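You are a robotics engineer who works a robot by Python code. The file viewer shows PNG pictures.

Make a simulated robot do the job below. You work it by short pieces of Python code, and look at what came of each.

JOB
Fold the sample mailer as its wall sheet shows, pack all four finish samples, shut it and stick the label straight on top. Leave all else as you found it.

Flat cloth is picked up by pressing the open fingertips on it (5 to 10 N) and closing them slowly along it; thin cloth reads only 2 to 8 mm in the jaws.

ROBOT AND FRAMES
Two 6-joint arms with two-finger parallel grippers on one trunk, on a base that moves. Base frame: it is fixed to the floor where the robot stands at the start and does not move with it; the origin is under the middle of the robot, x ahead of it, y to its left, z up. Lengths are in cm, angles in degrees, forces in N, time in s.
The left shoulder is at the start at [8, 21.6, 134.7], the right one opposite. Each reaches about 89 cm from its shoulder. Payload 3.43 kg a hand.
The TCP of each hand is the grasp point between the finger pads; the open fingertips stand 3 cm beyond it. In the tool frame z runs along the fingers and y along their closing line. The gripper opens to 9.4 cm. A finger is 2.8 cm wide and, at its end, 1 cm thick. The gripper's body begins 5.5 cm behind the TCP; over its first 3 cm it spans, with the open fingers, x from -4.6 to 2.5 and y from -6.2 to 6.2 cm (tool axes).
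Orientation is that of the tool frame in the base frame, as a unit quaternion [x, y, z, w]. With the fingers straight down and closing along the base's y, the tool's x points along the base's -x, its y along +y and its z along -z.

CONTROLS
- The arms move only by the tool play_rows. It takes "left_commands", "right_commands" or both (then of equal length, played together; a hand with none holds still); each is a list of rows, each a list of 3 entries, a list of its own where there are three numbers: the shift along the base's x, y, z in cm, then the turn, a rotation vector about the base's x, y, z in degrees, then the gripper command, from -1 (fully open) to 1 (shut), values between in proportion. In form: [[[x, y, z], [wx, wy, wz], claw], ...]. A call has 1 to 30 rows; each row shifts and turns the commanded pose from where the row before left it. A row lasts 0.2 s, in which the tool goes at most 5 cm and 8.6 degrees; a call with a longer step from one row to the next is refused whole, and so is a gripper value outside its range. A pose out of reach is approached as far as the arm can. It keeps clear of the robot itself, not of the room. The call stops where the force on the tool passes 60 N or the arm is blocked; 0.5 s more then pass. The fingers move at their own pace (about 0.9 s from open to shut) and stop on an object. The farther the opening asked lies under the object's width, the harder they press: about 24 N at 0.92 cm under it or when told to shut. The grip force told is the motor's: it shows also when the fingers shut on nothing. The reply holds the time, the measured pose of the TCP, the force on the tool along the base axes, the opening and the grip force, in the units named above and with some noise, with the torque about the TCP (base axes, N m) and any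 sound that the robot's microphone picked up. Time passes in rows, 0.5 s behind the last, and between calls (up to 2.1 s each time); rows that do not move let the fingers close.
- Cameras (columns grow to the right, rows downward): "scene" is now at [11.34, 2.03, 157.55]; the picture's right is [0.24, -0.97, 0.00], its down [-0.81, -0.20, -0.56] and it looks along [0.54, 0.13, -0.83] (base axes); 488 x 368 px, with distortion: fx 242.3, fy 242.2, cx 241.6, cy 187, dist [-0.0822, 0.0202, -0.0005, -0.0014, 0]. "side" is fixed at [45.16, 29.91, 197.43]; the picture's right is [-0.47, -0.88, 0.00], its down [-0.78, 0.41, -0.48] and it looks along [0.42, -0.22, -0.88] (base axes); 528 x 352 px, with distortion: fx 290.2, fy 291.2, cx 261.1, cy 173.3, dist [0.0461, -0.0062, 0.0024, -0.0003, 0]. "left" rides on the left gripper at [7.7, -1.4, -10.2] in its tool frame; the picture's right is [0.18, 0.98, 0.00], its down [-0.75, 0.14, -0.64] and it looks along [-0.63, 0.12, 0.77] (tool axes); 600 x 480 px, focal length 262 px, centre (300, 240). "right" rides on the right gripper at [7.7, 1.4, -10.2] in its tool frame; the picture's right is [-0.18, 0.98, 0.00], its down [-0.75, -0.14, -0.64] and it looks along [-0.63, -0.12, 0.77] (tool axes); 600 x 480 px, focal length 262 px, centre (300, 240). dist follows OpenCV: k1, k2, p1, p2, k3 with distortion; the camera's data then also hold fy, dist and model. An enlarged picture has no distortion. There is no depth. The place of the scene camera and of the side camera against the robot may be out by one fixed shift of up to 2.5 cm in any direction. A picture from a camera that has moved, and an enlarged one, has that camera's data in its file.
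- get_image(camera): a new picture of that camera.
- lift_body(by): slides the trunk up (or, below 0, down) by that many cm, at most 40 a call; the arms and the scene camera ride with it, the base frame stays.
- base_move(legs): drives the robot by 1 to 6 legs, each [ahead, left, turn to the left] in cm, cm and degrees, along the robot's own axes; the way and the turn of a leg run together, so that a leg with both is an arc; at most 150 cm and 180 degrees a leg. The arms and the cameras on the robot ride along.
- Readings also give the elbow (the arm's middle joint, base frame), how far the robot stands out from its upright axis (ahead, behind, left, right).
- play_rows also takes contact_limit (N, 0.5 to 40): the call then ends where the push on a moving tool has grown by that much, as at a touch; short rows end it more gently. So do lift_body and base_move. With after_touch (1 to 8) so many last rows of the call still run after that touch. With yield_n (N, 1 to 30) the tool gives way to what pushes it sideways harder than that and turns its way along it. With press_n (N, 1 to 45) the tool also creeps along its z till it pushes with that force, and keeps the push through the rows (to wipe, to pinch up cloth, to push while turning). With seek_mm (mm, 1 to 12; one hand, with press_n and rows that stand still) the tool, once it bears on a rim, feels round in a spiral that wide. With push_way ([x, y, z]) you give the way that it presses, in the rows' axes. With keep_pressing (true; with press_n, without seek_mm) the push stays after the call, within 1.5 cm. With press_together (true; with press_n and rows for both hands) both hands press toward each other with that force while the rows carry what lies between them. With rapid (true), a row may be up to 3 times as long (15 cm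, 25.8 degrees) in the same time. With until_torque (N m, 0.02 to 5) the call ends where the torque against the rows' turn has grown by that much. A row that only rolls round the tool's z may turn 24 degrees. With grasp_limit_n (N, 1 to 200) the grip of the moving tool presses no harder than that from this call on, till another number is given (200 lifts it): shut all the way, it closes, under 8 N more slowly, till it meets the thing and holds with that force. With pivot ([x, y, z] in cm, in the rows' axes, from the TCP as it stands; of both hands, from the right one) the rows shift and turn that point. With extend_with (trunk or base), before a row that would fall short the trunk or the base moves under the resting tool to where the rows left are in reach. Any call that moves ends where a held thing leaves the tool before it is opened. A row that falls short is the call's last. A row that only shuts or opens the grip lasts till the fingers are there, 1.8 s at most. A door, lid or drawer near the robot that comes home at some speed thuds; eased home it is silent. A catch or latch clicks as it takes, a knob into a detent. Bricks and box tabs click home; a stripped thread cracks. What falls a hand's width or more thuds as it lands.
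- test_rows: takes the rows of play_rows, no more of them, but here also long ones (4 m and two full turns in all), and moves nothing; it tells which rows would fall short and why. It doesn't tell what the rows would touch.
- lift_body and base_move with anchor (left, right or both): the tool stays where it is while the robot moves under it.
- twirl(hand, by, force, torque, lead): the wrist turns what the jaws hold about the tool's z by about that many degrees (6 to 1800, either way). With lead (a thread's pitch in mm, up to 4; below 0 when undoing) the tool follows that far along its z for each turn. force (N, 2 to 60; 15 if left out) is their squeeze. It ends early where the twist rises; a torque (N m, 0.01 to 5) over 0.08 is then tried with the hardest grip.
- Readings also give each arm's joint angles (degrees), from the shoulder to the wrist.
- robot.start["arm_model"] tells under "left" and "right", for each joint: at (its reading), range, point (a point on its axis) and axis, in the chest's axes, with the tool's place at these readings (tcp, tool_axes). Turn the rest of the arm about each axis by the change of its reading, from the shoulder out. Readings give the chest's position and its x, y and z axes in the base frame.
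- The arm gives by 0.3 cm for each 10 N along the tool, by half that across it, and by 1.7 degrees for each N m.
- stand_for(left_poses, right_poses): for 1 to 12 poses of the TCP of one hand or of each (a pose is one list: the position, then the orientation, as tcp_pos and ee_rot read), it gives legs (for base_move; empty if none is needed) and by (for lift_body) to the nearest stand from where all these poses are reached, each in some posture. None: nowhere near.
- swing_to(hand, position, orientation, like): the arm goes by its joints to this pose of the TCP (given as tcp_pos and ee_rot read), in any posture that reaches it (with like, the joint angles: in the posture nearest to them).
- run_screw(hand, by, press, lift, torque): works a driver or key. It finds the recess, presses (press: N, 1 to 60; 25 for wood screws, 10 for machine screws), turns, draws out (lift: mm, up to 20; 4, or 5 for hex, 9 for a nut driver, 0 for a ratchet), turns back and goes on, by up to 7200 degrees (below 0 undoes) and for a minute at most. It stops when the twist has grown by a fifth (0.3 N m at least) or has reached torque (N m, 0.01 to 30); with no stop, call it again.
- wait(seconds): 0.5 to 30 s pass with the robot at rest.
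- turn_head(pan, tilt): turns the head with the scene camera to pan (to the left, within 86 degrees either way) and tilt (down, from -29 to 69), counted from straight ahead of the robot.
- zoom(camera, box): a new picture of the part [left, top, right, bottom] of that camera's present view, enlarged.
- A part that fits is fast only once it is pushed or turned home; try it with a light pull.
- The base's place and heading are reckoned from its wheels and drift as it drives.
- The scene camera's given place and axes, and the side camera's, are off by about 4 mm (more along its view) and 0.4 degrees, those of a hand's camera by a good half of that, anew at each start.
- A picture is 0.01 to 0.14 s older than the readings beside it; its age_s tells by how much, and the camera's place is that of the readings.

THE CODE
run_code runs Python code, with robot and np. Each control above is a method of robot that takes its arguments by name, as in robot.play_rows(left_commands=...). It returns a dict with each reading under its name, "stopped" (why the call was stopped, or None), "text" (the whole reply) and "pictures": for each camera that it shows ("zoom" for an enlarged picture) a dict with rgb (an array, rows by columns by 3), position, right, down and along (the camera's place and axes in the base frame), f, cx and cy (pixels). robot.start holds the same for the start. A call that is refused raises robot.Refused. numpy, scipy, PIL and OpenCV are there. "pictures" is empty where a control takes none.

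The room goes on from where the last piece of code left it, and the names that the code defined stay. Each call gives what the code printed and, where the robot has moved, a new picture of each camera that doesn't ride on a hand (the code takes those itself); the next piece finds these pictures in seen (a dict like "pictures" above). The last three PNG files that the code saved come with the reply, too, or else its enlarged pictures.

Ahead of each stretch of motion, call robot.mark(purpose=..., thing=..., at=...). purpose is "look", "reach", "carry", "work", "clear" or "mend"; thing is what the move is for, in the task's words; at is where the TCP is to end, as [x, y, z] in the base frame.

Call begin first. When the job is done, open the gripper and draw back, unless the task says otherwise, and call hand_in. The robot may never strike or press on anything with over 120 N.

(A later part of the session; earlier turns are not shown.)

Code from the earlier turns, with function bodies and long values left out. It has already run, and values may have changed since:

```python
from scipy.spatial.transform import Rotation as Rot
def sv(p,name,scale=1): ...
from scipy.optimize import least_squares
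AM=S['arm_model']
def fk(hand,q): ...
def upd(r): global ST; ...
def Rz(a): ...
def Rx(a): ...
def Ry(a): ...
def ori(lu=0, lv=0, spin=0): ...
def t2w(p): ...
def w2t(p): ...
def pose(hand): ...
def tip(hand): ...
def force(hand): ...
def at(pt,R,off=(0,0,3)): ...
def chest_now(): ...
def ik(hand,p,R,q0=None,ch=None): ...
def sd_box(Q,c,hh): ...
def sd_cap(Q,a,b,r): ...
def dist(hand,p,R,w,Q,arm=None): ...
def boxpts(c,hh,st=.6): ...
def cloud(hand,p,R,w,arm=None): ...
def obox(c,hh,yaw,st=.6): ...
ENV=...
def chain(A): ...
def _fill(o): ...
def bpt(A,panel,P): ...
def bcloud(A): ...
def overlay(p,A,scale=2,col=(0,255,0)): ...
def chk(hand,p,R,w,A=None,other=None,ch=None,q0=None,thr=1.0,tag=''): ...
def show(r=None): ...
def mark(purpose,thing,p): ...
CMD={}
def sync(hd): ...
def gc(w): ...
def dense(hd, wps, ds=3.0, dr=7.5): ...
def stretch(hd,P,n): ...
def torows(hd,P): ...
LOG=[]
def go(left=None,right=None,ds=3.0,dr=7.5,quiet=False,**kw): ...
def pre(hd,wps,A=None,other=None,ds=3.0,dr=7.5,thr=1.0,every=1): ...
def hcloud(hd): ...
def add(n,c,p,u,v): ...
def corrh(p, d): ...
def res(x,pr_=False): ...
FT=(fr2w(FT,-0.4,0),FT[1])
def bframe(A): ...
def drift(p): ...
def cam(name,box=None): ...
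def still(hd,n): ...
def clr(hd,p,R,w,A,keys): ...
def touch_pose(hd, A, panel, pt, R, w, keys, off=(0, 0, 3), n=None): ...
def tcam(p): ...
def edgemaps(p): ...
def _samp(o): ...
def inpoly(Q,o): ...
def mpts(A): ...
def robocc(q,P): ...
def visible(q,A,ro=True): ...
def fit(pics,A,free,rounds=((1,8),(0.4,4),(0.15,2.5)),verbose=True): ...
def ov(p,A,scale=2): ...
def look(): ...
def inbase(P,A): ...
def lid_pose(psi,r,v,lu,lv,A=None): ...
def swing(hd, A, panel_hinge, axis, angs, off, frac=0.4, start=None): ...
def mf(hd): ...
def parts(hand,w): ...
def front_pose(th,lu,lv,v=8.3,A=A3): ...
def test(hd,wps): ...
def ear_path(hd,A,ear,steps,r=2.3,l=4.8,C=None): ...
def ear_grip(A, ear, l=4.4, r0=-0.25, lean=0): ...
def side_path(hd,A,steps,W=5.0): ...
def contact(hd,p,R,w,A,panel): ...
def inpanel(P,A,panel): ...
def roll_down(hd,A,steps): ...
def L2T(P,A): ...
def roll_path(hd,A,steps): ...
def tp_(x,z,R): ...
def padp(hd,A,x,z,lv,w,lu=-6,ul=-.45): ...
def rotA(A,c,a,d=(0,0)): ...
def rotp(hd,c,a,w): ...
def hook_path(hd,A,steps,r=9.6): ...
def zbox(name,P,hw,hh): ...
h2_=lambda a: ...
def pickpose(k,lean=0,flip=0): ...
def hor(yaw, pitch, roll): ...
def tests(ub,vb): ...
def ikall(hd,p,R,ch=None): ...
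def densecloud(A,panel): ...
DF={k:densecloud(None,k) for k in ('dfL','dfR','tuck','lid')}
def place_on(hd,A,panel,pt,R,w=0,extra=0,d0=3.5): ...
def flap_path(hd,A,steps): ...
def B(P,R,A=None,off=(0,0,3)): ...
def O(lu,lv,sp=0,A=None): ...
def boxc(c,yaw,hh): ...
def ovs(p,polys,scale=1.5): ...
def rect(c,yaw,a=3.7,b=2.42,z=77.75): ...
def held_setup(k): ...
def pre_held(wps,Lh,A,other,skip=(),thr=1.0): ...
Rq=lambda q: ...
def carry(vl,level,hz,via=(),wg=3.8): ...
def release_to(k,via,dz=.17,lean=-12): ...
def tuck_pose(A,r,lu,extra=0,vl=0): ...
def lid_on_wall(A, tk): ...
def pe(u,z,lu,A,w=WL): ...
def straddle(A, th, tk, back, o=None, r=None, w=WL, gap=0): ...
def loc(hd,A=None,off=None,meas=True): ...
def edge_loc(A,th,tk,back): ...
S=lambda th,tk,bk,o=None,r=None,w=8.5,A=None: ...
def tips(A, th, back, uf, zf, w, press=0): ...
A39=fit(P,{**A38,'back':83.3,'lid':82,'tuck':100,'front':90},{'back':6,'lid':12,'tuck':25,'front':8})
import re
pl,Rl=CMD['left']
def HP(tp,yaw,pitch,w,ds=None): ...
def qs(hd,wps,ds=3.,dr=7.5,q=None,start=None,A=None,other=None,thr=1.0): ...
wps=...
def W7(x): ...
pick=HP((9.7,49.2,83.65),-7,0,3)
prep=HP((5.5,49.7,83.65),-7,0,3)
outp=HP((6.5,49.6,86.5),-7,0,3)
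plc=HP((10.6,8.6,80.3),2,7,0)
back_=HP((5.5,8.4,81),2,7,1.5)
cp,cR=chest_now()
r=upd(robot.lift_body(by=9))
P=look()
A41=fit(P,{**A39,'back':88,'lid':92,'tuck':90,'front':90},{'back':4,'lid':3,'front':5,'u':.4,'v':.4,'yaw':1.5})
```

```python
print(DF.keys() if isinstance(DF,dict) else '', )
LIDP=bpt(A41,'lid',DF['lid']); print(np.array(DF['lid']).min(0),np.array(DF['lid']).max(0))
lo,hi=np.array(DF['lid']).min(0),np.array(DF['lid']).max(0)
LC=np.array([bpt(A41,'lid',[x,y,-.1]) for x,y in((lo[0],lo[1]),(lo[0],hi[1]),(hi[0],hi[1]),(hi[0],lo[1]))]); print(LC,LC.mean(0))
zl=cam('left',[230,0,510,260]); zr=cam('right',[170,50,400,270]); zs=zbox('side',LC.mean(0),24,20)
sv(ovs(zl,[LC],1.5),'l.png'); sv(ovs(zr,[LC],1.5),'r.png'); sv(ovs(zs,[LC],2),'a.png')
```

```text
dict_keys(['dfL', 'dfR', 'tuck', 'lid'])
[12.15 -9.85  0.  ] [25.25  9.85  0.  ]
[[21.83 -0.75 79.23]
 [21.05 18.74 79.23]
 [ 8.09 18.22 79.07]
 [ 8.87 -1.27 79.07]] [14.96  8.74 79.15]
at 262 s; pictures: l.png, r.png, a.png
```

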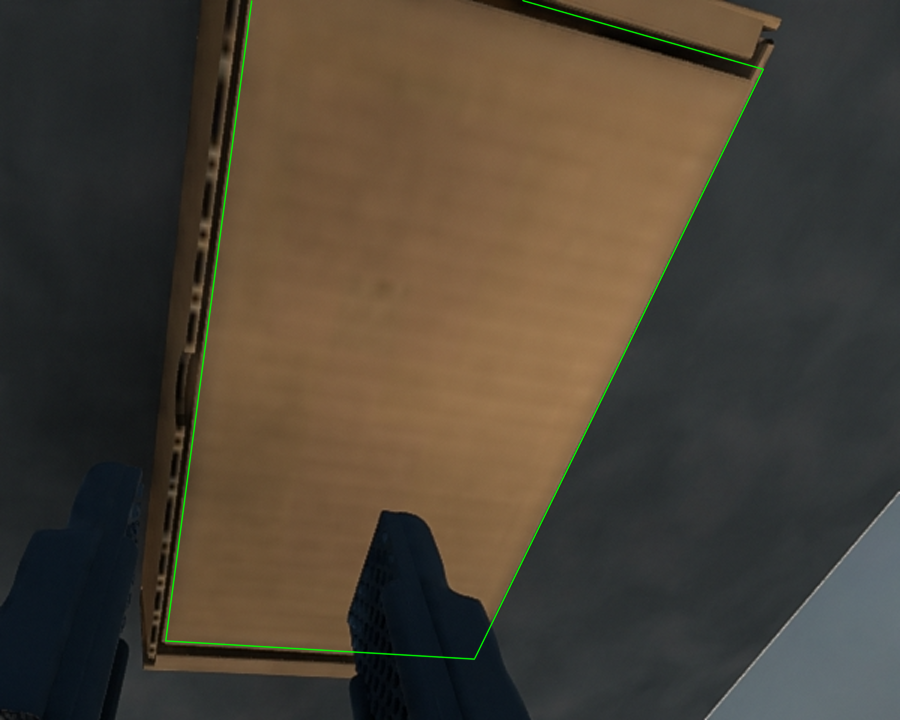

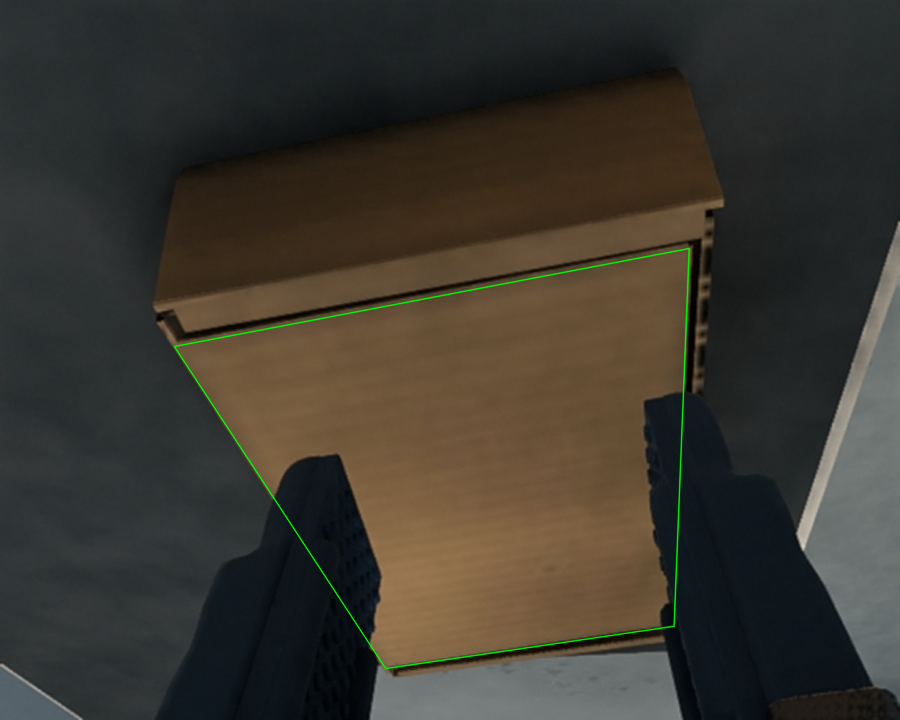

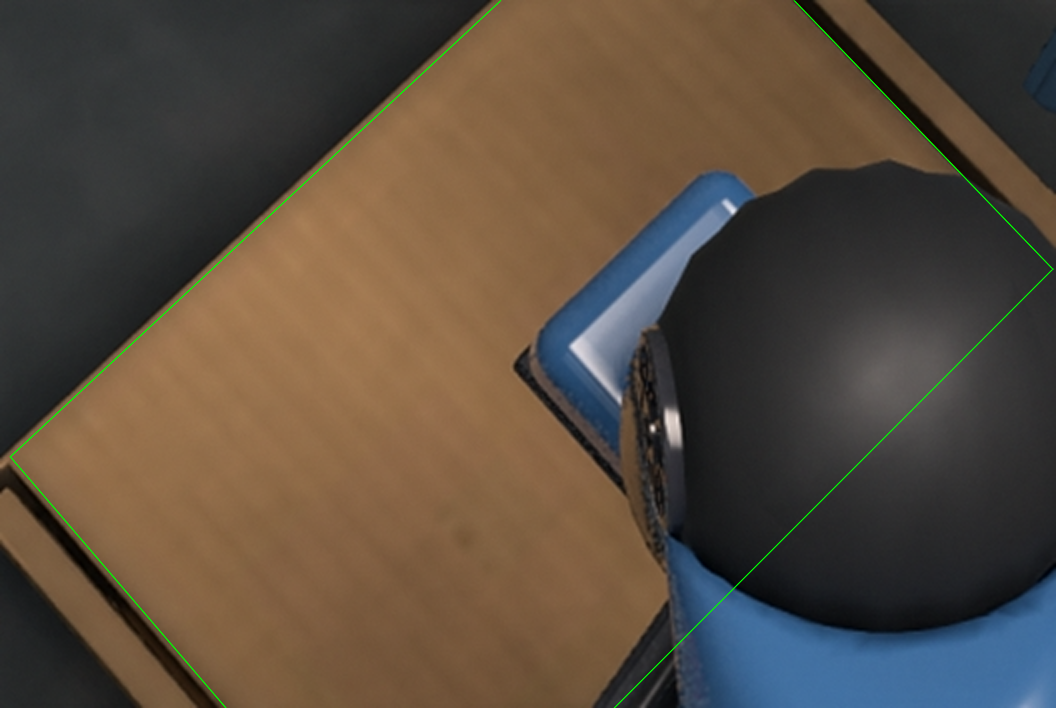

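```python
from scipy.interpolate import CubicSpline, PchipInterpolator
LID=dict(c=np.array([14.95,8.7,79.15]),yaw=2.3)
def FKT(hand,q,ch=None):
    cp,cR=chest_now() if ch is None else ch
    a,Bm,_=fk(hand,np.array(q,float)); return cR@a+cp,cR@Bm
def jpath(hand,q_a,q_b,tipf,wf,n,wr):
    out=[];Q=[];x=np.array(q_a,float)[[0,1,3]]
    for i in range(1,n+1):
        s=i/n; w3=wr(s)
        def mk(x): return np.array([x[0],x[1],0,x[2],*w3])
        def f(x):
            p,R=FKT(hand,mk(x)); return p+3*R[:,2]-tipf(s)
        x=least_squares(f,x,method='lm').x; p,R=FKT(hand,mk(x)); out.append((p,R,wf(s))); Q.append(mk(x))
    return out,np.array(Q)
qa=ik('left',*CMD['left'])[0]
prep=HP((5.3,49.75,83.65),-7,0,2.6); qb=ik('left',prep[0],prep[1],[68,-9,0,69,-82,77,-31])[0]; print(qa,qb)
t0=CMD['left'][0]+3*CMD['left'][1][:,2]
tf=CubicSpline([0,.3,.55,.8,1],[t0,(14,18,89),(14,31,88.5),(9,43,86.3),(5.3,49.75,83.65)])
wr=lambda s: qa[4:]+(qb[4:]-qa[4:])*s
D,Q=jpath('left',qa,qb,tf,lambda s:4.8+(2.6-4.8)*s,18,wr); D[-1]=prep
pp,RR=CMD['left']
for (p,R,w),q in zip(D,Q):
    z=R[:,2]; print(np.round(q).astype(int),'yaw %.0f pitch %.0f roll %.0f'%(np.degrees(np.arctan2(z[1],z[0])),np.degrees(np.arcsin(-z[2])),np.degrees(np.arcsin(R[2,0]))),'step %.1f %.1f'%(np.linalg.norm(p-pp),np.degrees(Rot.from_matrix(R@RR.T).magnitude())),end=' '); pp,RR=p,R
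    chk('left',p,R,w,A41,None,q0=q,thr=2.5)
print(robot.test_rows(left_commands=torows('left',D))['text'])
```

```text
[ -35.35    6.13    0.    101.57   -5.59 -100.78  -53.71] [ 69.11  -7.73   0.    65.12 -82.39  78.31 -33.38]
[-36   1   0 107 -10 -91 -53] yaw -5 pitch 71 roll -3 step 1.2 10.8  left q [-36   1 107 -10 -91 -53] err0.0 mg24 
[-36  -4   0 110 -14 -81 -51] yaw -5 pitch 61 roll -4 step 1.6 9.3  left q [-36  -4 110 -14 -81 -51] err0.0 mg34 
[-35  -9   0 112 -18 -71 -50] yaw -5 pitch 53 roll -5 step 1.9 8.2  left q [-35  -9 112 -18 -71 -50] err0.0 mg35 
[-33 -13   0 112 -23 -61 -49] yaw -4 pitch 46 roll -5 step 2.2 7.4  left q [-33 -13 112 -23 -61 -49] err0.0 mg35 
[-30 -16   0 112 -27 -51 -48] yaw -3 pitch 39 roll -5 step 2.5 6.8  left q [-30 -16 112 -27 -51 -48] err0.0 mg35 
[-26 -19   0 110 -31 -41 -47] yaw -2 pitch 33 roll -4 step 2.7 6.2  left q [-26 -19 110 -31 -41 -47] err0.0 mg37 
[-21 -22   0 109 -35 -31 -46] yaw -1 pitch 28 roll -3 step 2.8 5.6  left q [-21 -22 109 -35 -31 -46] err0.0 mg38 
[-15 -23   0 106 -40 -21 -45] yaw -0 pitch 23 roll -2 step 2.9 5.0  left q [-15 -23 106 -40 -21 -45] err0.0 mg41 
[ -8 -25   0 104 -44 -11 -44] yaw 1 pitch 19 roll -0 step 3.0 4.4  left q [ -8 -25 104 -44 -11 -44] err0.0 mg41 
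[  0 -25   0 101 -48  -1 -42] yaw 1 pitch 15 roll 1 step 3.0 3.8  left q [  0 -25 101 -48  -1 -43] err0.0 mg41 
[  9 -26   0  98 -53   9 -41] yaw 2 pitch 12 roll 2 step 3.0 3.3  left q [  9 -26  98 -53   9 -41] err0.0 mg40 
[ 19 -26   0  95 -57  19 -40] yaw 3 pitch 9 roll 3 step 3.0 2.7  left q [ 19 -26  95 -57  19 -40] err0.0 mg40 
[ 28 -25   0  92 -61  29 -39] yaw 3 pitch 7 roll 3 step 3.0 2.3  left q [ 28 -25  92 -61  29 -39] err0.0 mg41 disp:tipb2.2
[ 38 -24   0  89 -65  39 -38] yaw 4 pitch 5 roll 4 step 2.9 1.9  left q [ 38 -24  89 -65  39 -38] err0.0 mg42 disp:tipb1.2
[ 48 -22   0  85 -70  48 -37] yaw 3 pitch 4 roll 4 step 2.7 1.7  left q [ 48 -22  85 -70  48 -37] err0.0 mg44 disp:tipb2.1 | label:tipb0.6,finb1.9
[ 57 -18   0  80 -74  58 -36] yaw 2 pitch 3 roll 3 step 2.6 2.2  left q [ 57 -18  80 -74  58 -36] err0.0 mg48 label:tipb0.0
[ 64 -14   0  74 -78  68 -35] yaw -2 pitch 1 roll 2 step 2.4 3.6  left q [ 64 -14  74 -78  68 -35] err0.0 mg43 label:tipa2.2,tipb1.2
[ 69  -8   0  65 -82  78 -33] yaw -7 pitch 0 roll -0 step 2.1 5.8  left q [ 69  -8  65 -82  78 -33] err0.0 mg37 label:tipa2.4,tipb2.5
left hand would fall short: row 13, 14, 15, 16, 17, 18 (row 13: the arm would meet the robot's body; short by 2.5 cm and 2.0 degrees; another posture of the arm reaches the last pose; with extend_with the robot looks for a place from which the rows are in reach)
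at 262 s; pictures: scene, side
```

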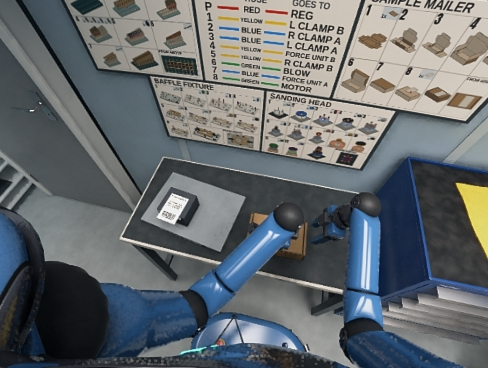

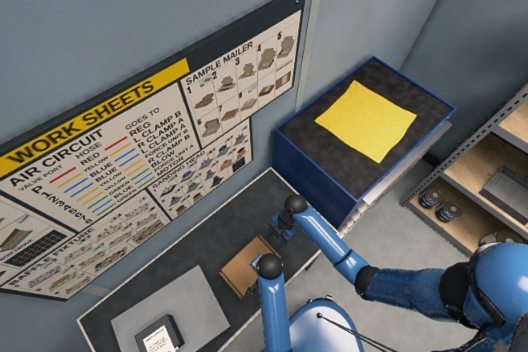

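```python
def tst(hd,D):
    return robot.test_rows(**{hd+'_commands':torows(hd,D)})['text']
def okq(q0,q1):
    qm=np.array([0,0,0,95,-5,-90,-54.]); qt=np.array([q0,q1,0,100,-5,-70,-54.]); qn=np.array([q0,0,0,95,-5,-80,-54.])
    Qs=[qa+(qm-qa)*s for s in np.linspace(0,1,5)[1:]]+[qm+(qn-qm)*s for s in np.linspace(0,1,7)[1:]]+[qn+(qt-qn)*s for s in np.linspace(0,1,21)[1:]]
    t=tst('left',[(*FKT('left',q),3) for q in Qs])
    m=re.search(r'\(row (\d+): ([^;]+)',t)
    return (None,t[:60]) if not m else (round(Qs[int(m.group(1))-1][1],1),m.group(2))
for q0 in (10,20,30,40,50,60,70,80,-20,-40,-60): print(q0,okq(q0,-40))
```

```text
10 (None, 'every row is in reach')
20 (np.float64(-28.0), "the arm would meet the robot's body")
30 (np.float64(-20.0), "the arm would meet the robot's body")
40 (np.float64(-16.0), "the arm would meet the robot's body")
50 (np.float64(-14.0), "the arm would meet the robot's body")
60 (np.float64(-14.0), "the arm would meet the robot's body")
70 (np.float64(-14.0), "the arm would meet the robot's body")
80 (np.float64(-14.0), "the arm would meet the robot's body")
-20 (None, 'every row is in reach')
-40 (None, 'every row is in reach')
-60 (None, 'every row is in reach')
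at 262 s; pictures: scene, side
```

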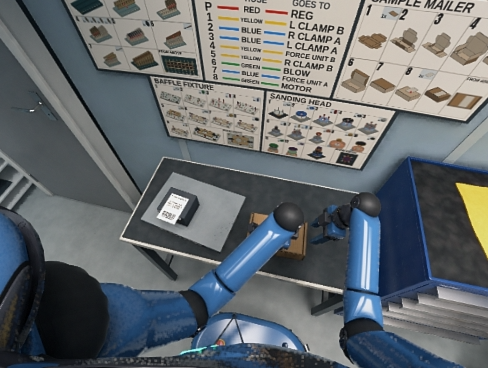

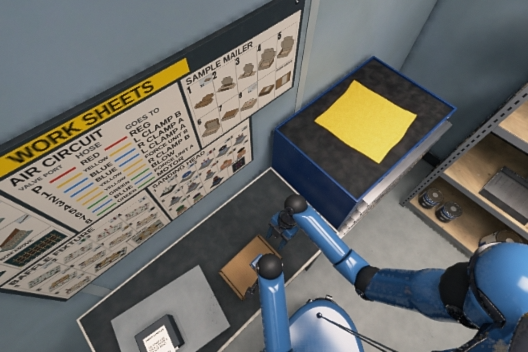

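```python
def keypts(w,label=0):
    K=[[x,g*y,z] for x in(-1.4,1.4) for g in(1,-1) for y,z in((w/2+.9,3),(0,3),(w/2+1.4,0),(w/2+1.4,-3))]+[[x,g*5,z] for x in(-2.6,2.6) for g in(1,-1) for z in(-5.5,-12)]+[[x,y,z] for x in(6.7,10.5) for y in(-3.4,.3) for z in(-9.4,-13)]
    if label: K+=[[x,0,z] for x in(-3.8,0,3.8) for z in(1.3,5,9,12.8)]
    return np.array(K,float)
BOX=[((16.5,48.35,79.7),(5.7,5.85,3.85),-7.1),((13.67,48.7,83.6),(5.75,3.8,.1),-7.1),((20,50,74.8),(19,26,1.1),0),((14.6,8.75,76.4),(7,11.2,2.8),2.3),((30,20,70),(30,60,3.7),0)]
def clr(P,idx):
    return np.array([sd_box((P-np.array(BOX[i][0]))@Rz(BOX[i][2]),np.zeros(3),np.array(BOX[i][1])).min() for i in idx])
lim1=lambda q0:np.interp(q0,[5,20,30,40,50,90],[-45,-24,-16,-12.5,-10.7,-10.7])
I6=[0,1,3,4,5,6]
def optp(qa,qb,Q0,wf,need,idx,label=0,extra=None):
    n=len(Q0); ch=chest_now()
    def row(q,i):
        qq=np.zeros(7); qq[I6]=q; p,R=FKT('left',qq,ch); s=i/n
        c=clr(keypts(wf(s),label)@R.T+p,idx)
        return np.r_[p+3*R[:,2],R[:,2]*20,R[:,1]*20,np.minimum(0,c-need(s))*20,min(0,q[1]-lim1(q[0]))*10,extra(p,R,s) if extra else 0]
    ra,rb=row(qa[I6],0),row(qb[I6],n); cache={}
    def f(x):
        X=x.reshape(n-1,6); rows=[]
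        for i,q in enumerate(X):
            k=(i,q.tobytes())
            if k not in cache: cache[k]=row(q,i+1)
            rows.append(cache[k])
        Rr=np.array([ra]+rows+[rb]); XX=np.r_[[qa[I6]],X,[qb[I6]]]
        return np.r_[np.diff(XX,2,0).ravel()*1.0,np.diff(XX,1,0).ravel()*.12,np.diff(Rr[:,:9],2,0).ravel()*3,np.diff(Rr[:,:9],1,0).ravel()*.8,Rr[1:-1,9:].ravel()]
    s=least_squares(f,Q0[:-1][:,I6].ravel(),max_nfev=60); Q=np.zeros((n,7)); Q[:-1,I6]=s.x.reshape(n-1,6); Q[-1]=qb
    return [(*FKT('left',q,ch),wf((i+1)/n)) for i,q in enumerate(Q)],Q
def rep(D,Q,idx,label=0,start=None):
    pp,RR=CMD['left'] if start is None else start[:2]
    for (p,R,w),q in zip(D,Q):
        z=R[:,2]; print(np.round(q[I6]).astype(int),'tip',np.round(p+3*z,1),'yaw %.0f pitch %.0f roll %.0f'%(np.degrees(np.arctan2(z[1],z[0])),np.degrees(np.arcsin(-z[2])),np.degrees(np.arcsin(R[2,0]))),'step %.1f %.1f'%(np.linalg.norm(p-pp),np.degrees(Rot.from_matrix(R@RR.T).magnitude())),np.round(clr(keypts(w,label)@R.T+p,idx),1)); pp,RR=p,R
wf=lambda s:4.8+(2.6-4.8)*s
D,Q=optp(qa,qb,Q,wf,lambda s:np.array([3,2.3,2.5,4,3]),range(5)); D[-1]=prep
rep(D,Q,range(5)); print(tst('left',D))
```

```text
[-27  -3 108  -3 -88 -69] tip [10.2 13.3 86.1] yaw -17 pitch 73 roll -3 step 5.5 12.3 [23.  24.4 12.9  5.9 11.4]
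[-19 -10 111   0 -75 -85] tip [10.8 18.  85.1] yaw -19 pitch 64 roll -2 step 5.1 11.4 [17.3 18.5  8.8  4.5 10. ]
[ -10  -17  112    4  -61 -101] tip [10.8 22.3 84.3] yaw -17 pitch 56 roll 2 step 4.5 10.7 [13.4 14.2  6.7  4.   8.8]
[  -3  -22  111    9  -47 -115] tip [10.5 26.  83.6] yaw -13 pitch 48 roll 8 step 3.8 10.2 [11.3 11.3  5.5  6.4  7.7]
[   3  -26  108   14  -33 -128] tip [10.  29.1 83. ] yaw -7 pitch 40 roll 15 step 3.2 9.9 [11.2 10.1  4.5  8.8  6.7]
[   6  -28  103   19  -18 -138] tip [ 9.4 31.9 82.6] yaw -1 pitch 32 roll 22 step 2.8 9.9 [ 8.9 10.6  4.  10.8  6.2]
[   7  -29   98   23   -3 -145] tip [ 8.7 34.5 82.5] yaw 6 pitch 24 roll 29 step 2.4 9.9 [ 6.6  8.8  3.7 13.   5.9]
[   7  -29   92   26   11 -149] tip [ 7.9 36.9 82.6] yaw 12 pitch 17 roll 34 step 2.2 9.6 [ 4.9  6.6  3.7 14.6  5.9]
[   7  -28   86   26   24 -150] tip [ 7.2 39.1 82.9] yaw 18 pitch 9 roll 37 step 2.1 9.1 [ 4.3  4.6  4.  15.5  5.4]
[   9  -25   79   24   36 -147] tip [ 6.4 41.2 83.2] yaw 22 pitch 2 roll 38 step 2.0 8.3 [ 4.3  3.3  3.7 16.5  4.8]
[  12  -22   72   18   47 -140] tip [ 5.6 43.1 83.5] yaw 26 pitch -4 roll 36 step 1.9 7.3 [ 4.1  2.9  3.4 17.9  4.2]
[  19  -19   64   10   55 -131] tip [ 4.9 44.9 83.7] yaw 27 pitch -10 roll 33 step 1.8 6.3 [ 4.5  2.6  3.1 19.4  3.7]
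[  28  -16   58   -1   62 -119] tip [ 4.5 46.5 83.9] yaw 27 pitch -14 roll 29 step 1.7 5.8 [ 5.2  2.3  2.8 21.2  3.3]
[  38  -13   54  -14   66 -105] tip [ 4.4 47.9 84. ] yaw 24 pitch -16 roll 24 step 1.5 6.4 [ 5.4  2.5  2.5 23.1  3. ]
[ 48 -11  52 -30  70 -90] tip [ 4.6 48.9 83.9] yaw 19 pitch -16 roll 19 step 1.3 8.2 [ 5.3  2.5  2.5 25.2  2.9]
[ 58 -10  54 -48  71 -73] tip [ 5.1 49.4 83.7] yaw 12 pitch -13 roll 14 step 0.9 10.7 [ 5.   2.4  2.7 27.2  3.2]
[ 65  -9  59 -66  74 -54] tip [ 5.4 49.6 83.5] yaw 3 pitch -7 roll 8 step 0.7 12.9 [ 5.   2.4  3.6 28.9  4.2]
[ 69  -8  65 -82  78 -33] tip [ 5.3 49.8 83.6] yaw -7 pitch 0 roll -0 step 0.8 14.9 [ 5.6  2.7  4.7 28.9  5.7]
every row is in reach
at 262 s; pictures: scene, side
```

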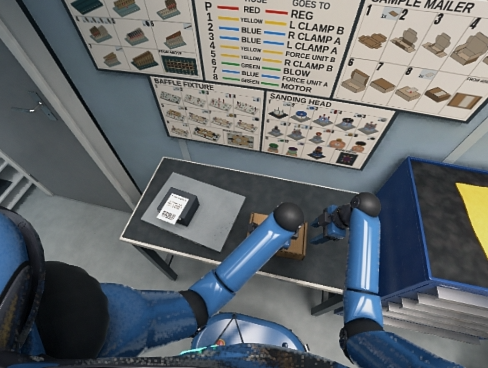

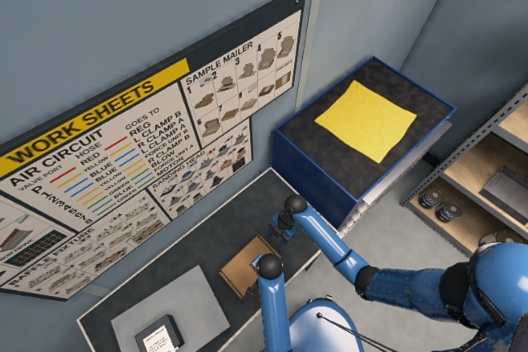

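```python
n=18
Q0=np.array([qa+(qb-qa)*(i+1)/n for i in range(n)])
ex=lambda p,R,s:np.array([R[2,0]*25,max(0,R[2,2])*40,max(0,R[1,2]-.05)*30])
D,Q=optp(qa,qb,Q0,wf,lambda s:np.array([2.5,2.0,2.5,4,3]),range(5),extra=ex); D[-1]=prep
rep(D,Q,range(5)); print(tst('left',D))
```

```text
[-31   0 106 -10 -90 -58] tip [11.2 12.3 86.9] yaw 0 pitch 71 roll -1 step 4.5 10.1 [25.6 27.1 14.4  6.6 12.1]
[-27  -6 109 -13 -77 -61] tip [13.1 16.3 86.7] yaw 0 pitch 61 roll -1 step 4.3 9.8 [21.5 22.8 11.2  5.9 11.4]
[-22 -11 110 -15 -64 -64] tip [14.5 20.3 86.8] yaw 1 pitch 52 roll -1 step 4.0 9.6 [17.8 18.8  9.2  5.7 11.1]
[-16 -16 110 -17 -49 -66] tip [15.4 24.  87.1] yaw 2 pitch 42 roll -0 step 3.8 9.4 [14.5 15.2  9.   6.3 11.2]
[-10 -20 108 -18 -34 -68] tip [15.9 27.5 87.6] yaw 2 pitch 33 roll 0 step 3.5 9.2 [12.  12.1  9.2  8.5 11.4]
[ -3 -22 105 -19 -19 -70] tip [16.  30.8 88.1] yaw 4 pitch 24 roll 1 step 3.2 8.9 [10.4  9.7  9.5 11.2 11.7]
[  3 -23 101 -21  -4 -71] tip [15.8 33.8 88.6] yaw 5 pitch 16 roll 2 step 3.0 8.5 [ 7.8  8.   9.9 12.9 12.1]
[ 10 -22  95 -23  10 -70] tip [15.4 36.7 89.1] yaw 7 pitch 8 roll 2 step 2.9 8.0 [ 5.2  7.   9.3 14.9 11.5]
[ 18 -20  89 -25  22 -70] tip [14.9 39.8 89.4] yaw 8 pitch 1 roll 3 step 3.0 7.1 [ 3.5  4.6  8.6 17.4 10.8]
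[ 25 -18  83 -29  33 -68] tip [14.4 43.  89.7] yaw 10 pitch -4 roll 4 step 3.2 6.0 [ 2.8  2.1  7.5 20.2  9.7]
[ 33 -15  77 -33  42 -65] tip [13.6 46.5 89.9] yaw 11 pitch -9 roll 4 step 3.5 4.8 [ 2.7  2.3  6.6 23.1  8.8]
[ 41 -12  73 -38  50 -62] tip [12.3 49.9 90. ] yaw 12 pitch -12 roll 5 step 3.7 3.4 [ 2.7  1.9  6.1 26.6  8.1]
[ 50  -9  68 -45  57 -58] tip [10.6 53.  89.4] yaw 13 pitch -13 roll 6 step 3.6 1.5 [ 3.2  1.9  5.9 29.9  7.5]
[ 58  -7  63 -52  63 -55] tip [ 8.7 55.2 88.1] yaw 12 pitch -12 roll 6 step 3.2 1.1 [ 2.8  2.   5.3 32.6  7.4]
[ 63  -5  60 -59  68 -50] tip [ 7.3 56.1 86.7] yaw 9 pitch -10 roll 6 step 2.2 3.3 [ 3.7  2.   4.2 33.9  6.3]
[ 67  -5  60 -67  72 -46] tip [ 6.3 55.  85.3] yaw 5 pitch -7 roll 5 step 1.8 5.5 [ 4.7  2.   4.  33.5  5.6]
[ 69  -6  62 -75  75 -40] tip [ 5.7 52.7 84.3] yaw -0 pitch -4 roll 3 step 2.2 7.1 [ 5.2  2.5  4.4 31.9  5.5]
[ 69  -8  65 -82  78 -33] tip [ 5.3 49.8 83.6] yaw -7 pitch 0 roll -0 step 2.7 8.0 [ 5.6  2.7  4.7 28.9  5.7]
every row is in reach
at 262 s; pictures: scene, side
```

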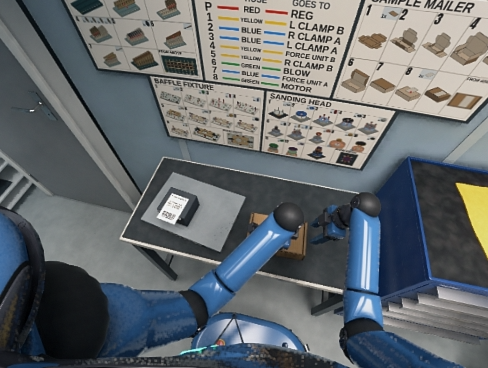

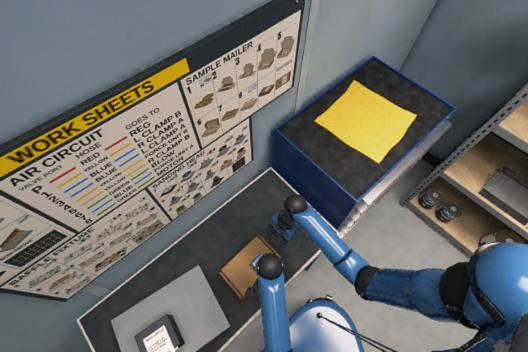

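```python
tp_=[(13,29,86,-10,18),(12.5,32,85,-15,10),(11.5,34,84.5,-19,4),(10,36,84,-23,0),(8.3,38,83.7,-25,0),(6.5,40.5,83.6,-25,0),(5,43,83.6,-22,0),(4.6,45.5,83.6,-18,0),(4.8,48,83.6,-12,0)]
Q1=[]; q=np.array([20,-20,0,90,-60,30,-40.])
for u_,v_,z_,y_,p_ in tp_:
    x=HP((u_,v_,z_),y_,p_,3); q=ik('left',x[0],x[1],q)[0]; Q1.append(q.copy())
Q0=np.array([qa+(Q1[0]-qa)*(i+1)/9 for i in range(8)]+Q1+[qb])
ex=lambda p,R,s:np.array([R[2,0]*25,max(0,R[2,2]-.03)*60,max(0,R[1,2]-.05)*60])
D,Q=optp(qa,qb,Q0,wf,lambda s:np.array([2.5,2.2,2.5,4,3]),range(5),extra=ex); D[-1]=prep
rep(D,Q,range(5)); print(tst('left',D))
```

```text
[-35   1 105 -12 -90 -53] tip [10.6 10.6 86.7] yaw 3 pitch 71 roll 0 step 2.7 10.7 [27.2 28.8 15.6  6.4 11.9]
[-34  -5 106 -18 -78 -52] tip [12.1 13.  86.2] yaw 3 pitch 60 roll -0 step 2.7 10.2 [24.6 25.9 13.1  5.4 10.9]
[-32 -10 107 -24 -65 -51] tip [13.3 15.6 85.9] yaw 3 pitch 51 roll -0 step 2.7 9.7 [21.7 22.9 10.8  4.7 10.2]
[-29 -14 106 -29 -51 -48] tip [14.3 18.1 85.8] yaw 2 pitch 42 roll -1 step 2.7 9.1 [18.6 19.6  8.9  4.3  9.8]
[-24 -17 103 -35 -37 -46] tip [15.1 20.7 85.7] yaw -0 pitch 33 roll -1 step 2.7 8.5 [15.4 16.3  7.5  4.   9.5]
[-18 -20  99 -41 -22 -43] tip [15.6 23.1 85.4] yaw -2 pitch 26 roll -1 step 2.6 7.6 [12.2 13.   6.9  4.   9.1]
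[-10 -20  95 -48  -6 -40] tip [15.7 25.3 85. ] yaw -5 pitch 20 roll -1 step 2.5 6.7 [9.3 9.8 6.4 5.1 8.6]
[  0 -20  90 -54   9 -38] tip [15.6 27.5 84.6] yaw -8 pitch 15 roll -0 step 2.4 5.9 [6.9 6.9 5.9 6.7 8.1]
[ 10 -19  85 -60  24 -36] tip [15.2 29.6 84.2] yaw -11 pitch 11 roll -0 step 2.4 5.3 [5.6 4.4 4.9 8.6 7.1]
[ 20 -17  80 -65  39 -35] tip [14.5 31.6 83.8] yaw -14 pitch 7 roll -0 step 2.4 4.7 [ 5.5  3.1  4.  10.6  6.2]
[ 30 -15  75 -71  51 -35] tip [13.3 33.8 83.6] yaw -17 pitch 5 roll 0 step 2.6 4.1 [ 6.   3.2  3.4 12.7  5.6]
[ 39 -13  71 -75  63 -34] tip [11.8 36.  83.5] yaw -20 pitch 3 roll 0 step 2.7 3.1 [ 5.   4.3  2.9 14.9  5.1]
[ 48 -11  69 -79  71 -34] tip [10.  38.1 83.4] yaw -21 pitch 1 roll 0 step 2.9 1.8 [ 3.7  5.6  2.7 17.1  4.9]
[ 55 -11  67 -82  77 -35] tip [ 7.9 40.2 83.4] yaw -20 pitch 0 roll 0 step 2.9 1.4 [ 2.5  4.   2.5 19.3  4.7]
[ 62 -11  66 -83  81 -35] tip [ 6.1 42.3 83.2] yaw -17 pitch -0 roll -0 step 2.7 2.8 [ 3.6  2.2  3.1 21.4  4.6]
[ 66 -10  66 -84  82 -35] tip [ 5.1 44.7 83.1] yaw -13 pitch -0 roll -0 step 2.4 3.5 [ 5.   2.2  4.1 23.8  5. ]
[ 68  -9  65 -83  80 -34] tip [ 5.  47.2 83.3] yaw -10 pitch -0 roll -0 step 2.3 3.3 [ 5.5  2.6  4.6 26.3  5.4]
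[ 69  -8  65 -82  78 -33] tip [ 5.3 49.8 83.6] yaw -7 pitch 0 roll -0 step 2.4 3.2 [ 5.6  2.7  4.7 28.9  5.7]
every row is in reach
at 262 s; pictures: scene, side
```

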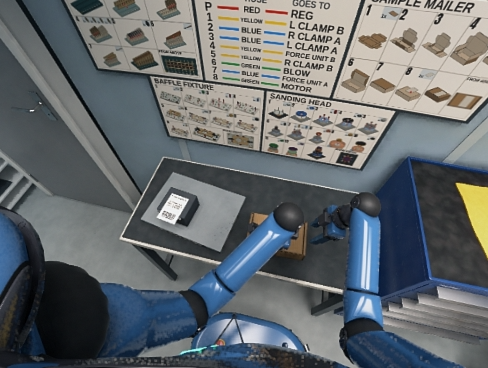

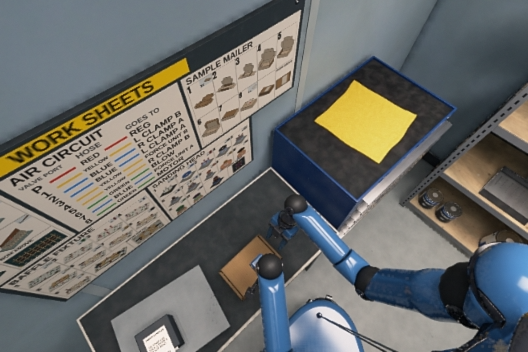

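```python
def resamp(qa,Q,n,wf,last=None):
    cs=CubicSpline(np.linspace(0,1,len(Q)+1),np.r_[[qa],Q]); ss=np.linspace(0,1,n+1)[1:]
    QQ=cs(ss); D=[(*FKT('left',q),wf(s)) for q,s in zip(QQ,ss)]
    if last is not None: D[-1]=last
    return D,QQ
D2,Q2=resamp(qa,Q,24,wf,prep)
rows=torows('left',D2); mx=max(np.linalg.norm(r_[1]) for r_ in rows); t_=tst('left',D2); print(mx,t_)
for (p,R,w),q in list(zip(D2,Q2))[1::2]: chk('left',p,R,w,A41,None,q0=q,thr=2.4)
if mx<8.55 and t_.startswith('every'):
    mark('reach','label',prep[0])
    r=go(left=D2,ds=5,dr=8.6)
    pL=cam('left'); 
    LAB=rect((13.67,48.7),-7.1,5.725,3.8,83.65)
    sv(ovs(pL,[LAB],1.5),'l.png'); zs=zbox('side',(12,49,83.65),24,17); zc=zbox('scene',(12,49,83.65),28,21); sv(ovs(zs,[LAB],2),'a.png'); sv(ovs(zc,[LAB],2),'b.png')
```

```text
8.080716751315176 every row is in reach
 left q [-35  -2 106 -15 -84 -53] err0.0 mg31 
 left q [-32 -10 107 -24 -65 -51] err0.0 mg40 
 left q [-27 -16 105 -32 -44 -47] err0.0 mg42 
 left q [-18 -20  99 -41 -22 -43] err0.0 mg46 
 left q [ -5 -20  92 -51   1 -39] err0.0 mg46 
 left q [ 10 -19  85 -60  24 -36] err0.0 mg47 
 left q [ 25 -16  78 -68  45 -35] err0.0 mg50 label:cam2.1
 left q [ 39 -13  71 -75  63 -34] err0.0 mg52 
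 left q [ 52 -11  68 -80  75 -35] err0.0 mg40 
 left q [ 62 -11  66 -83  81 -35] err0.0 mg34 
 left q [ 67 -10  65 -84  81 -34] err0.0 mg34 label:tipa2.0
 left q [ 69  -8  65 -82  78 -33] err0.0 mg37 
left tcp [ 2.3  50.22 83.57] tip [ 5.28 49.84 83.57] lean [-89.9  89.5] F [-0.17  0.14  0.3 ] T [ 0.05  0.01 -0.03] w 2.69 g 0.1 q [69.2, -7.7, 0.0, 65.3, -82.7, 78.6, -33.0]
right tcp [13.86 -4.03 89.62] tip [13.8  -2.92 86.83] lean [  1.3 -21.6] F [-0.19  0.05  0.1 ] T [ 0.01  0.01 -0.02] w 5.12 g 0.0 q [-1.2, 8.6, 0.0, 94.9, 22.3, -103.3, -86.8]
chest [-34.42   9.09 140.27] t 267.6
>> left joints allow a turn about the tool's z of: [140.0, -200.0]
left meas-cmd [-0.02  0.1  -0.08] [-0.05  0.07 -0.27]
Traceback (most recent call last):
  File "code170", line 14, in <module>
    sv(ovs(pL,[LAB],1.5),'l.png'); zs=zbox('side',(12,49,83.65),24,17); zc=zbox('scene',(12,49,83.65),28,21); sv(ovs(zs,[LAB],2),'a.png'); sv(ovs(zc,[LAB],2),'b.png')
                                      ~~~~^^^^^^^^^^^^^^^^^^^^^^^^^^^^
  File "code104", line 2, in zbox
    g=cam(name); c0=proj(tcam(g),np.array(P)[None])[0]; return cam(name,[int(c0[0]-hw),int(c0[1]-hh),int(c0[0]+hw),int(c0[1]+hh)])
                                                               ~~~^^^^^^^^^^^^^^^^^^^^^^^^^^^^^^^^^^^^^^^^^^^^^^^^^^^^^^^^^^^^^^^^
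  File "code24", line 15, in cam
    p=Z(name,box) if box is not None else G(name)
      ~^^^^^^^^^^
  File "code5", line 26, in Z
    def Z(cam,box): return robot.zoom(camera=cam,box=[int(b) for b in box])['pictures']['zoom']
                           ~~~~~~~~~~^^^^^^^^^^^^^^^^^^^^^^^^^^^^^^^^^^^^^^
Refused: 370 is not a number from 0 to 352
at 268 s; pictures: scene, side, l.png
```

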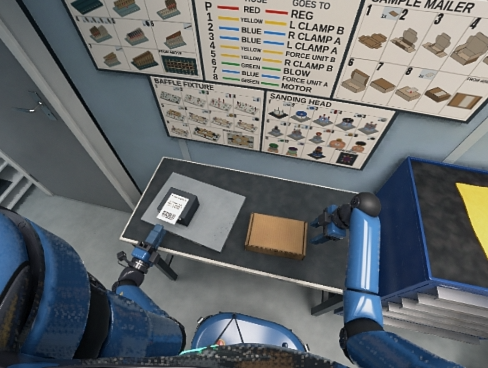

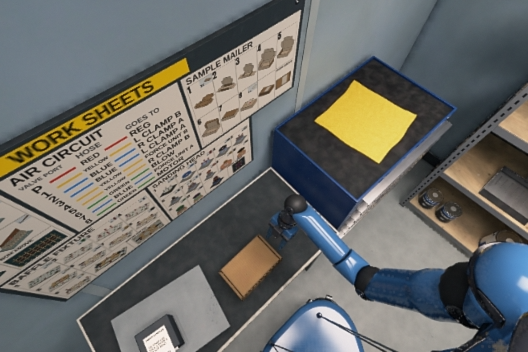

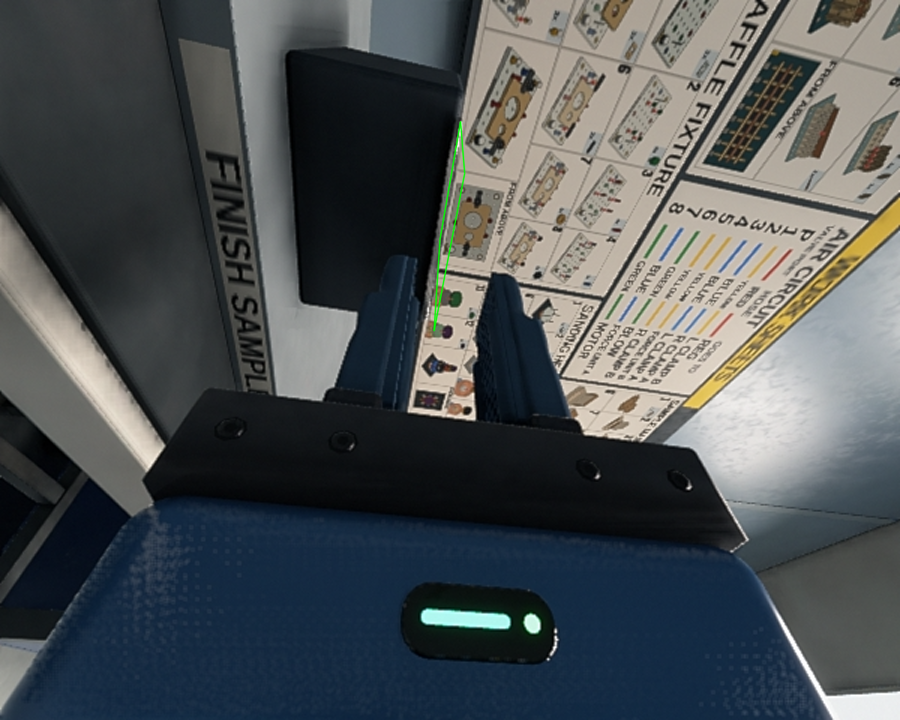

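```python
zl=cam('left',[215,50,390,240]); zl2=cam('left',[250,40,350,130]); zc=zbox('scene',(10,49,83.65),32,24)
sv(zl['rgb'],'l.png',2); sv(ovs(zl,[LAB],2),'l2.png'); sv(ovs(zc,[LAB],2),'b.png'); print(zl['rgb'].shape,zc['rgb'].shape)
```

```text
(480, 600, 3) (372, 488, 3)
at 268 s; pictures: l.png, l2.png, b.png
```

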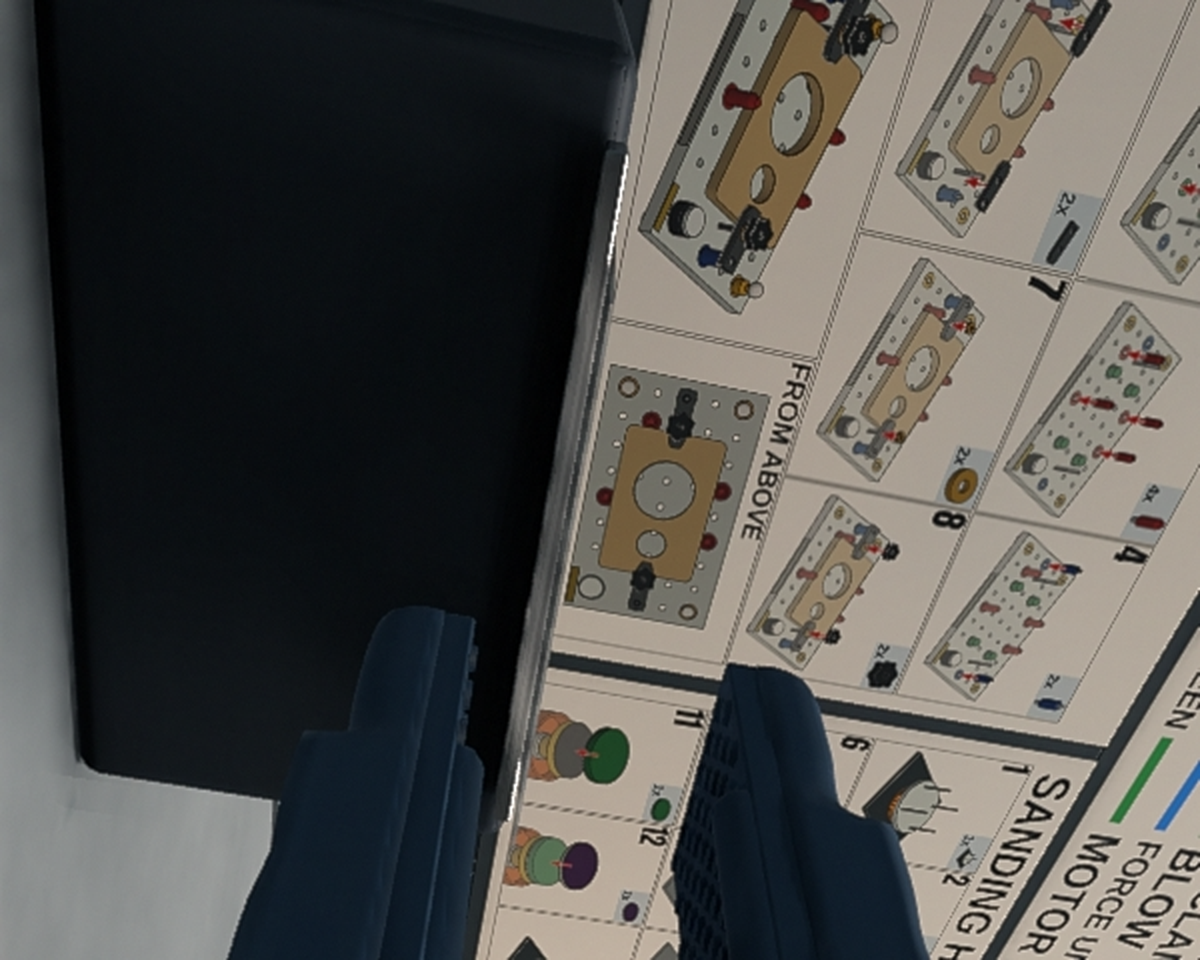

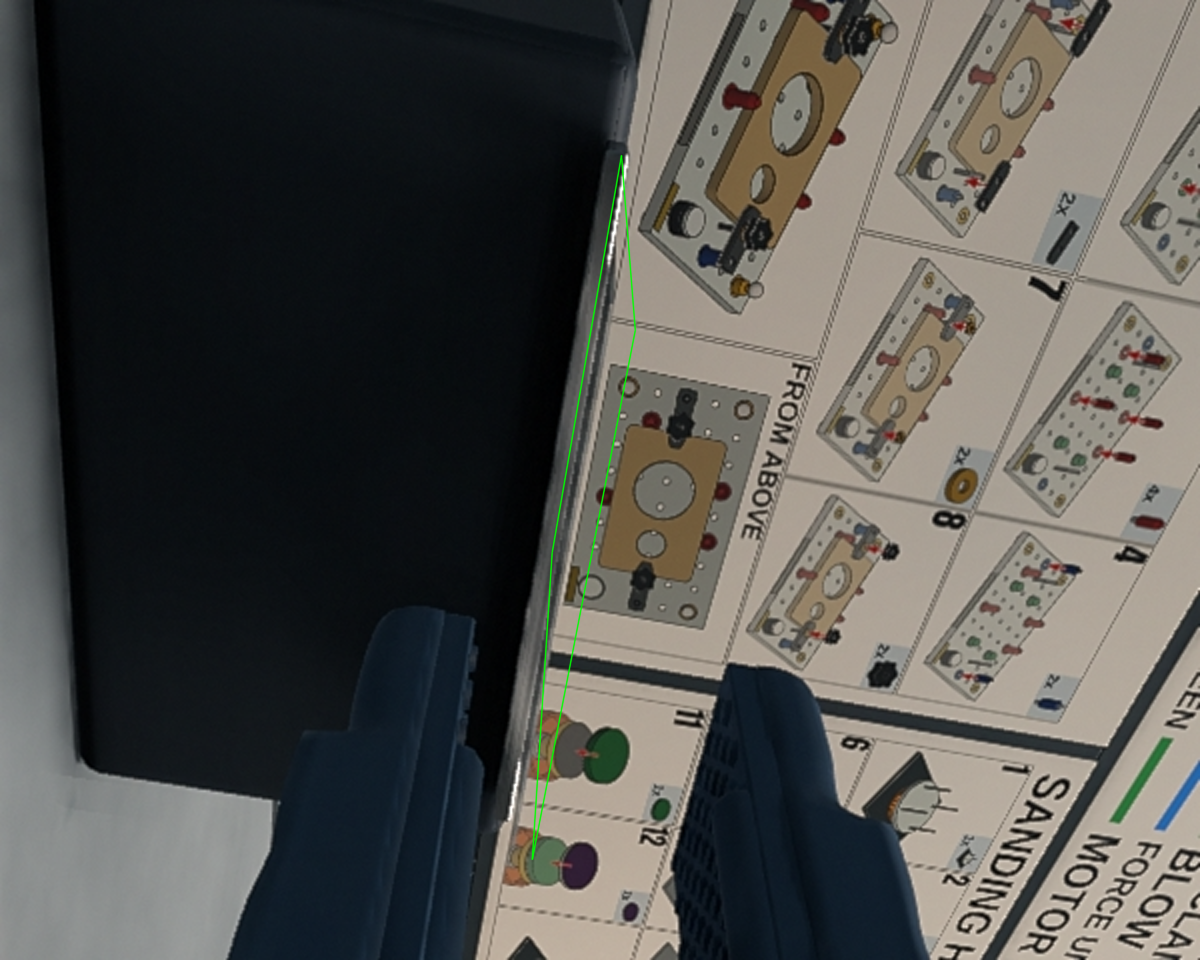

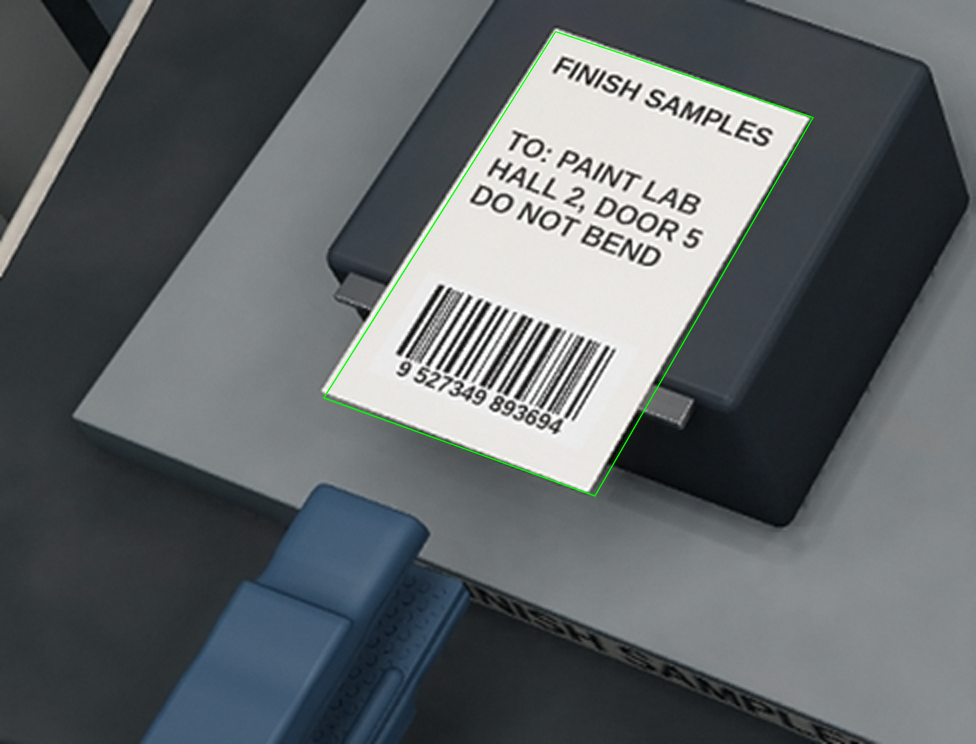

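```python
za=cam('left',[260,70,340,134]); zb=cam('left',[245,165,325,229])
def gam(im,g=.6): return (255*(im/255.)**g).astype(np.uint8)
sv(gam(za['rgb']),'za.png',2); sv(gam(zb['rgb']),'zb.png',2); sv(zc['rgb'],'b.png',2)
```

```text
at 268 s; pictures: za.png, zb.png, b.png
```

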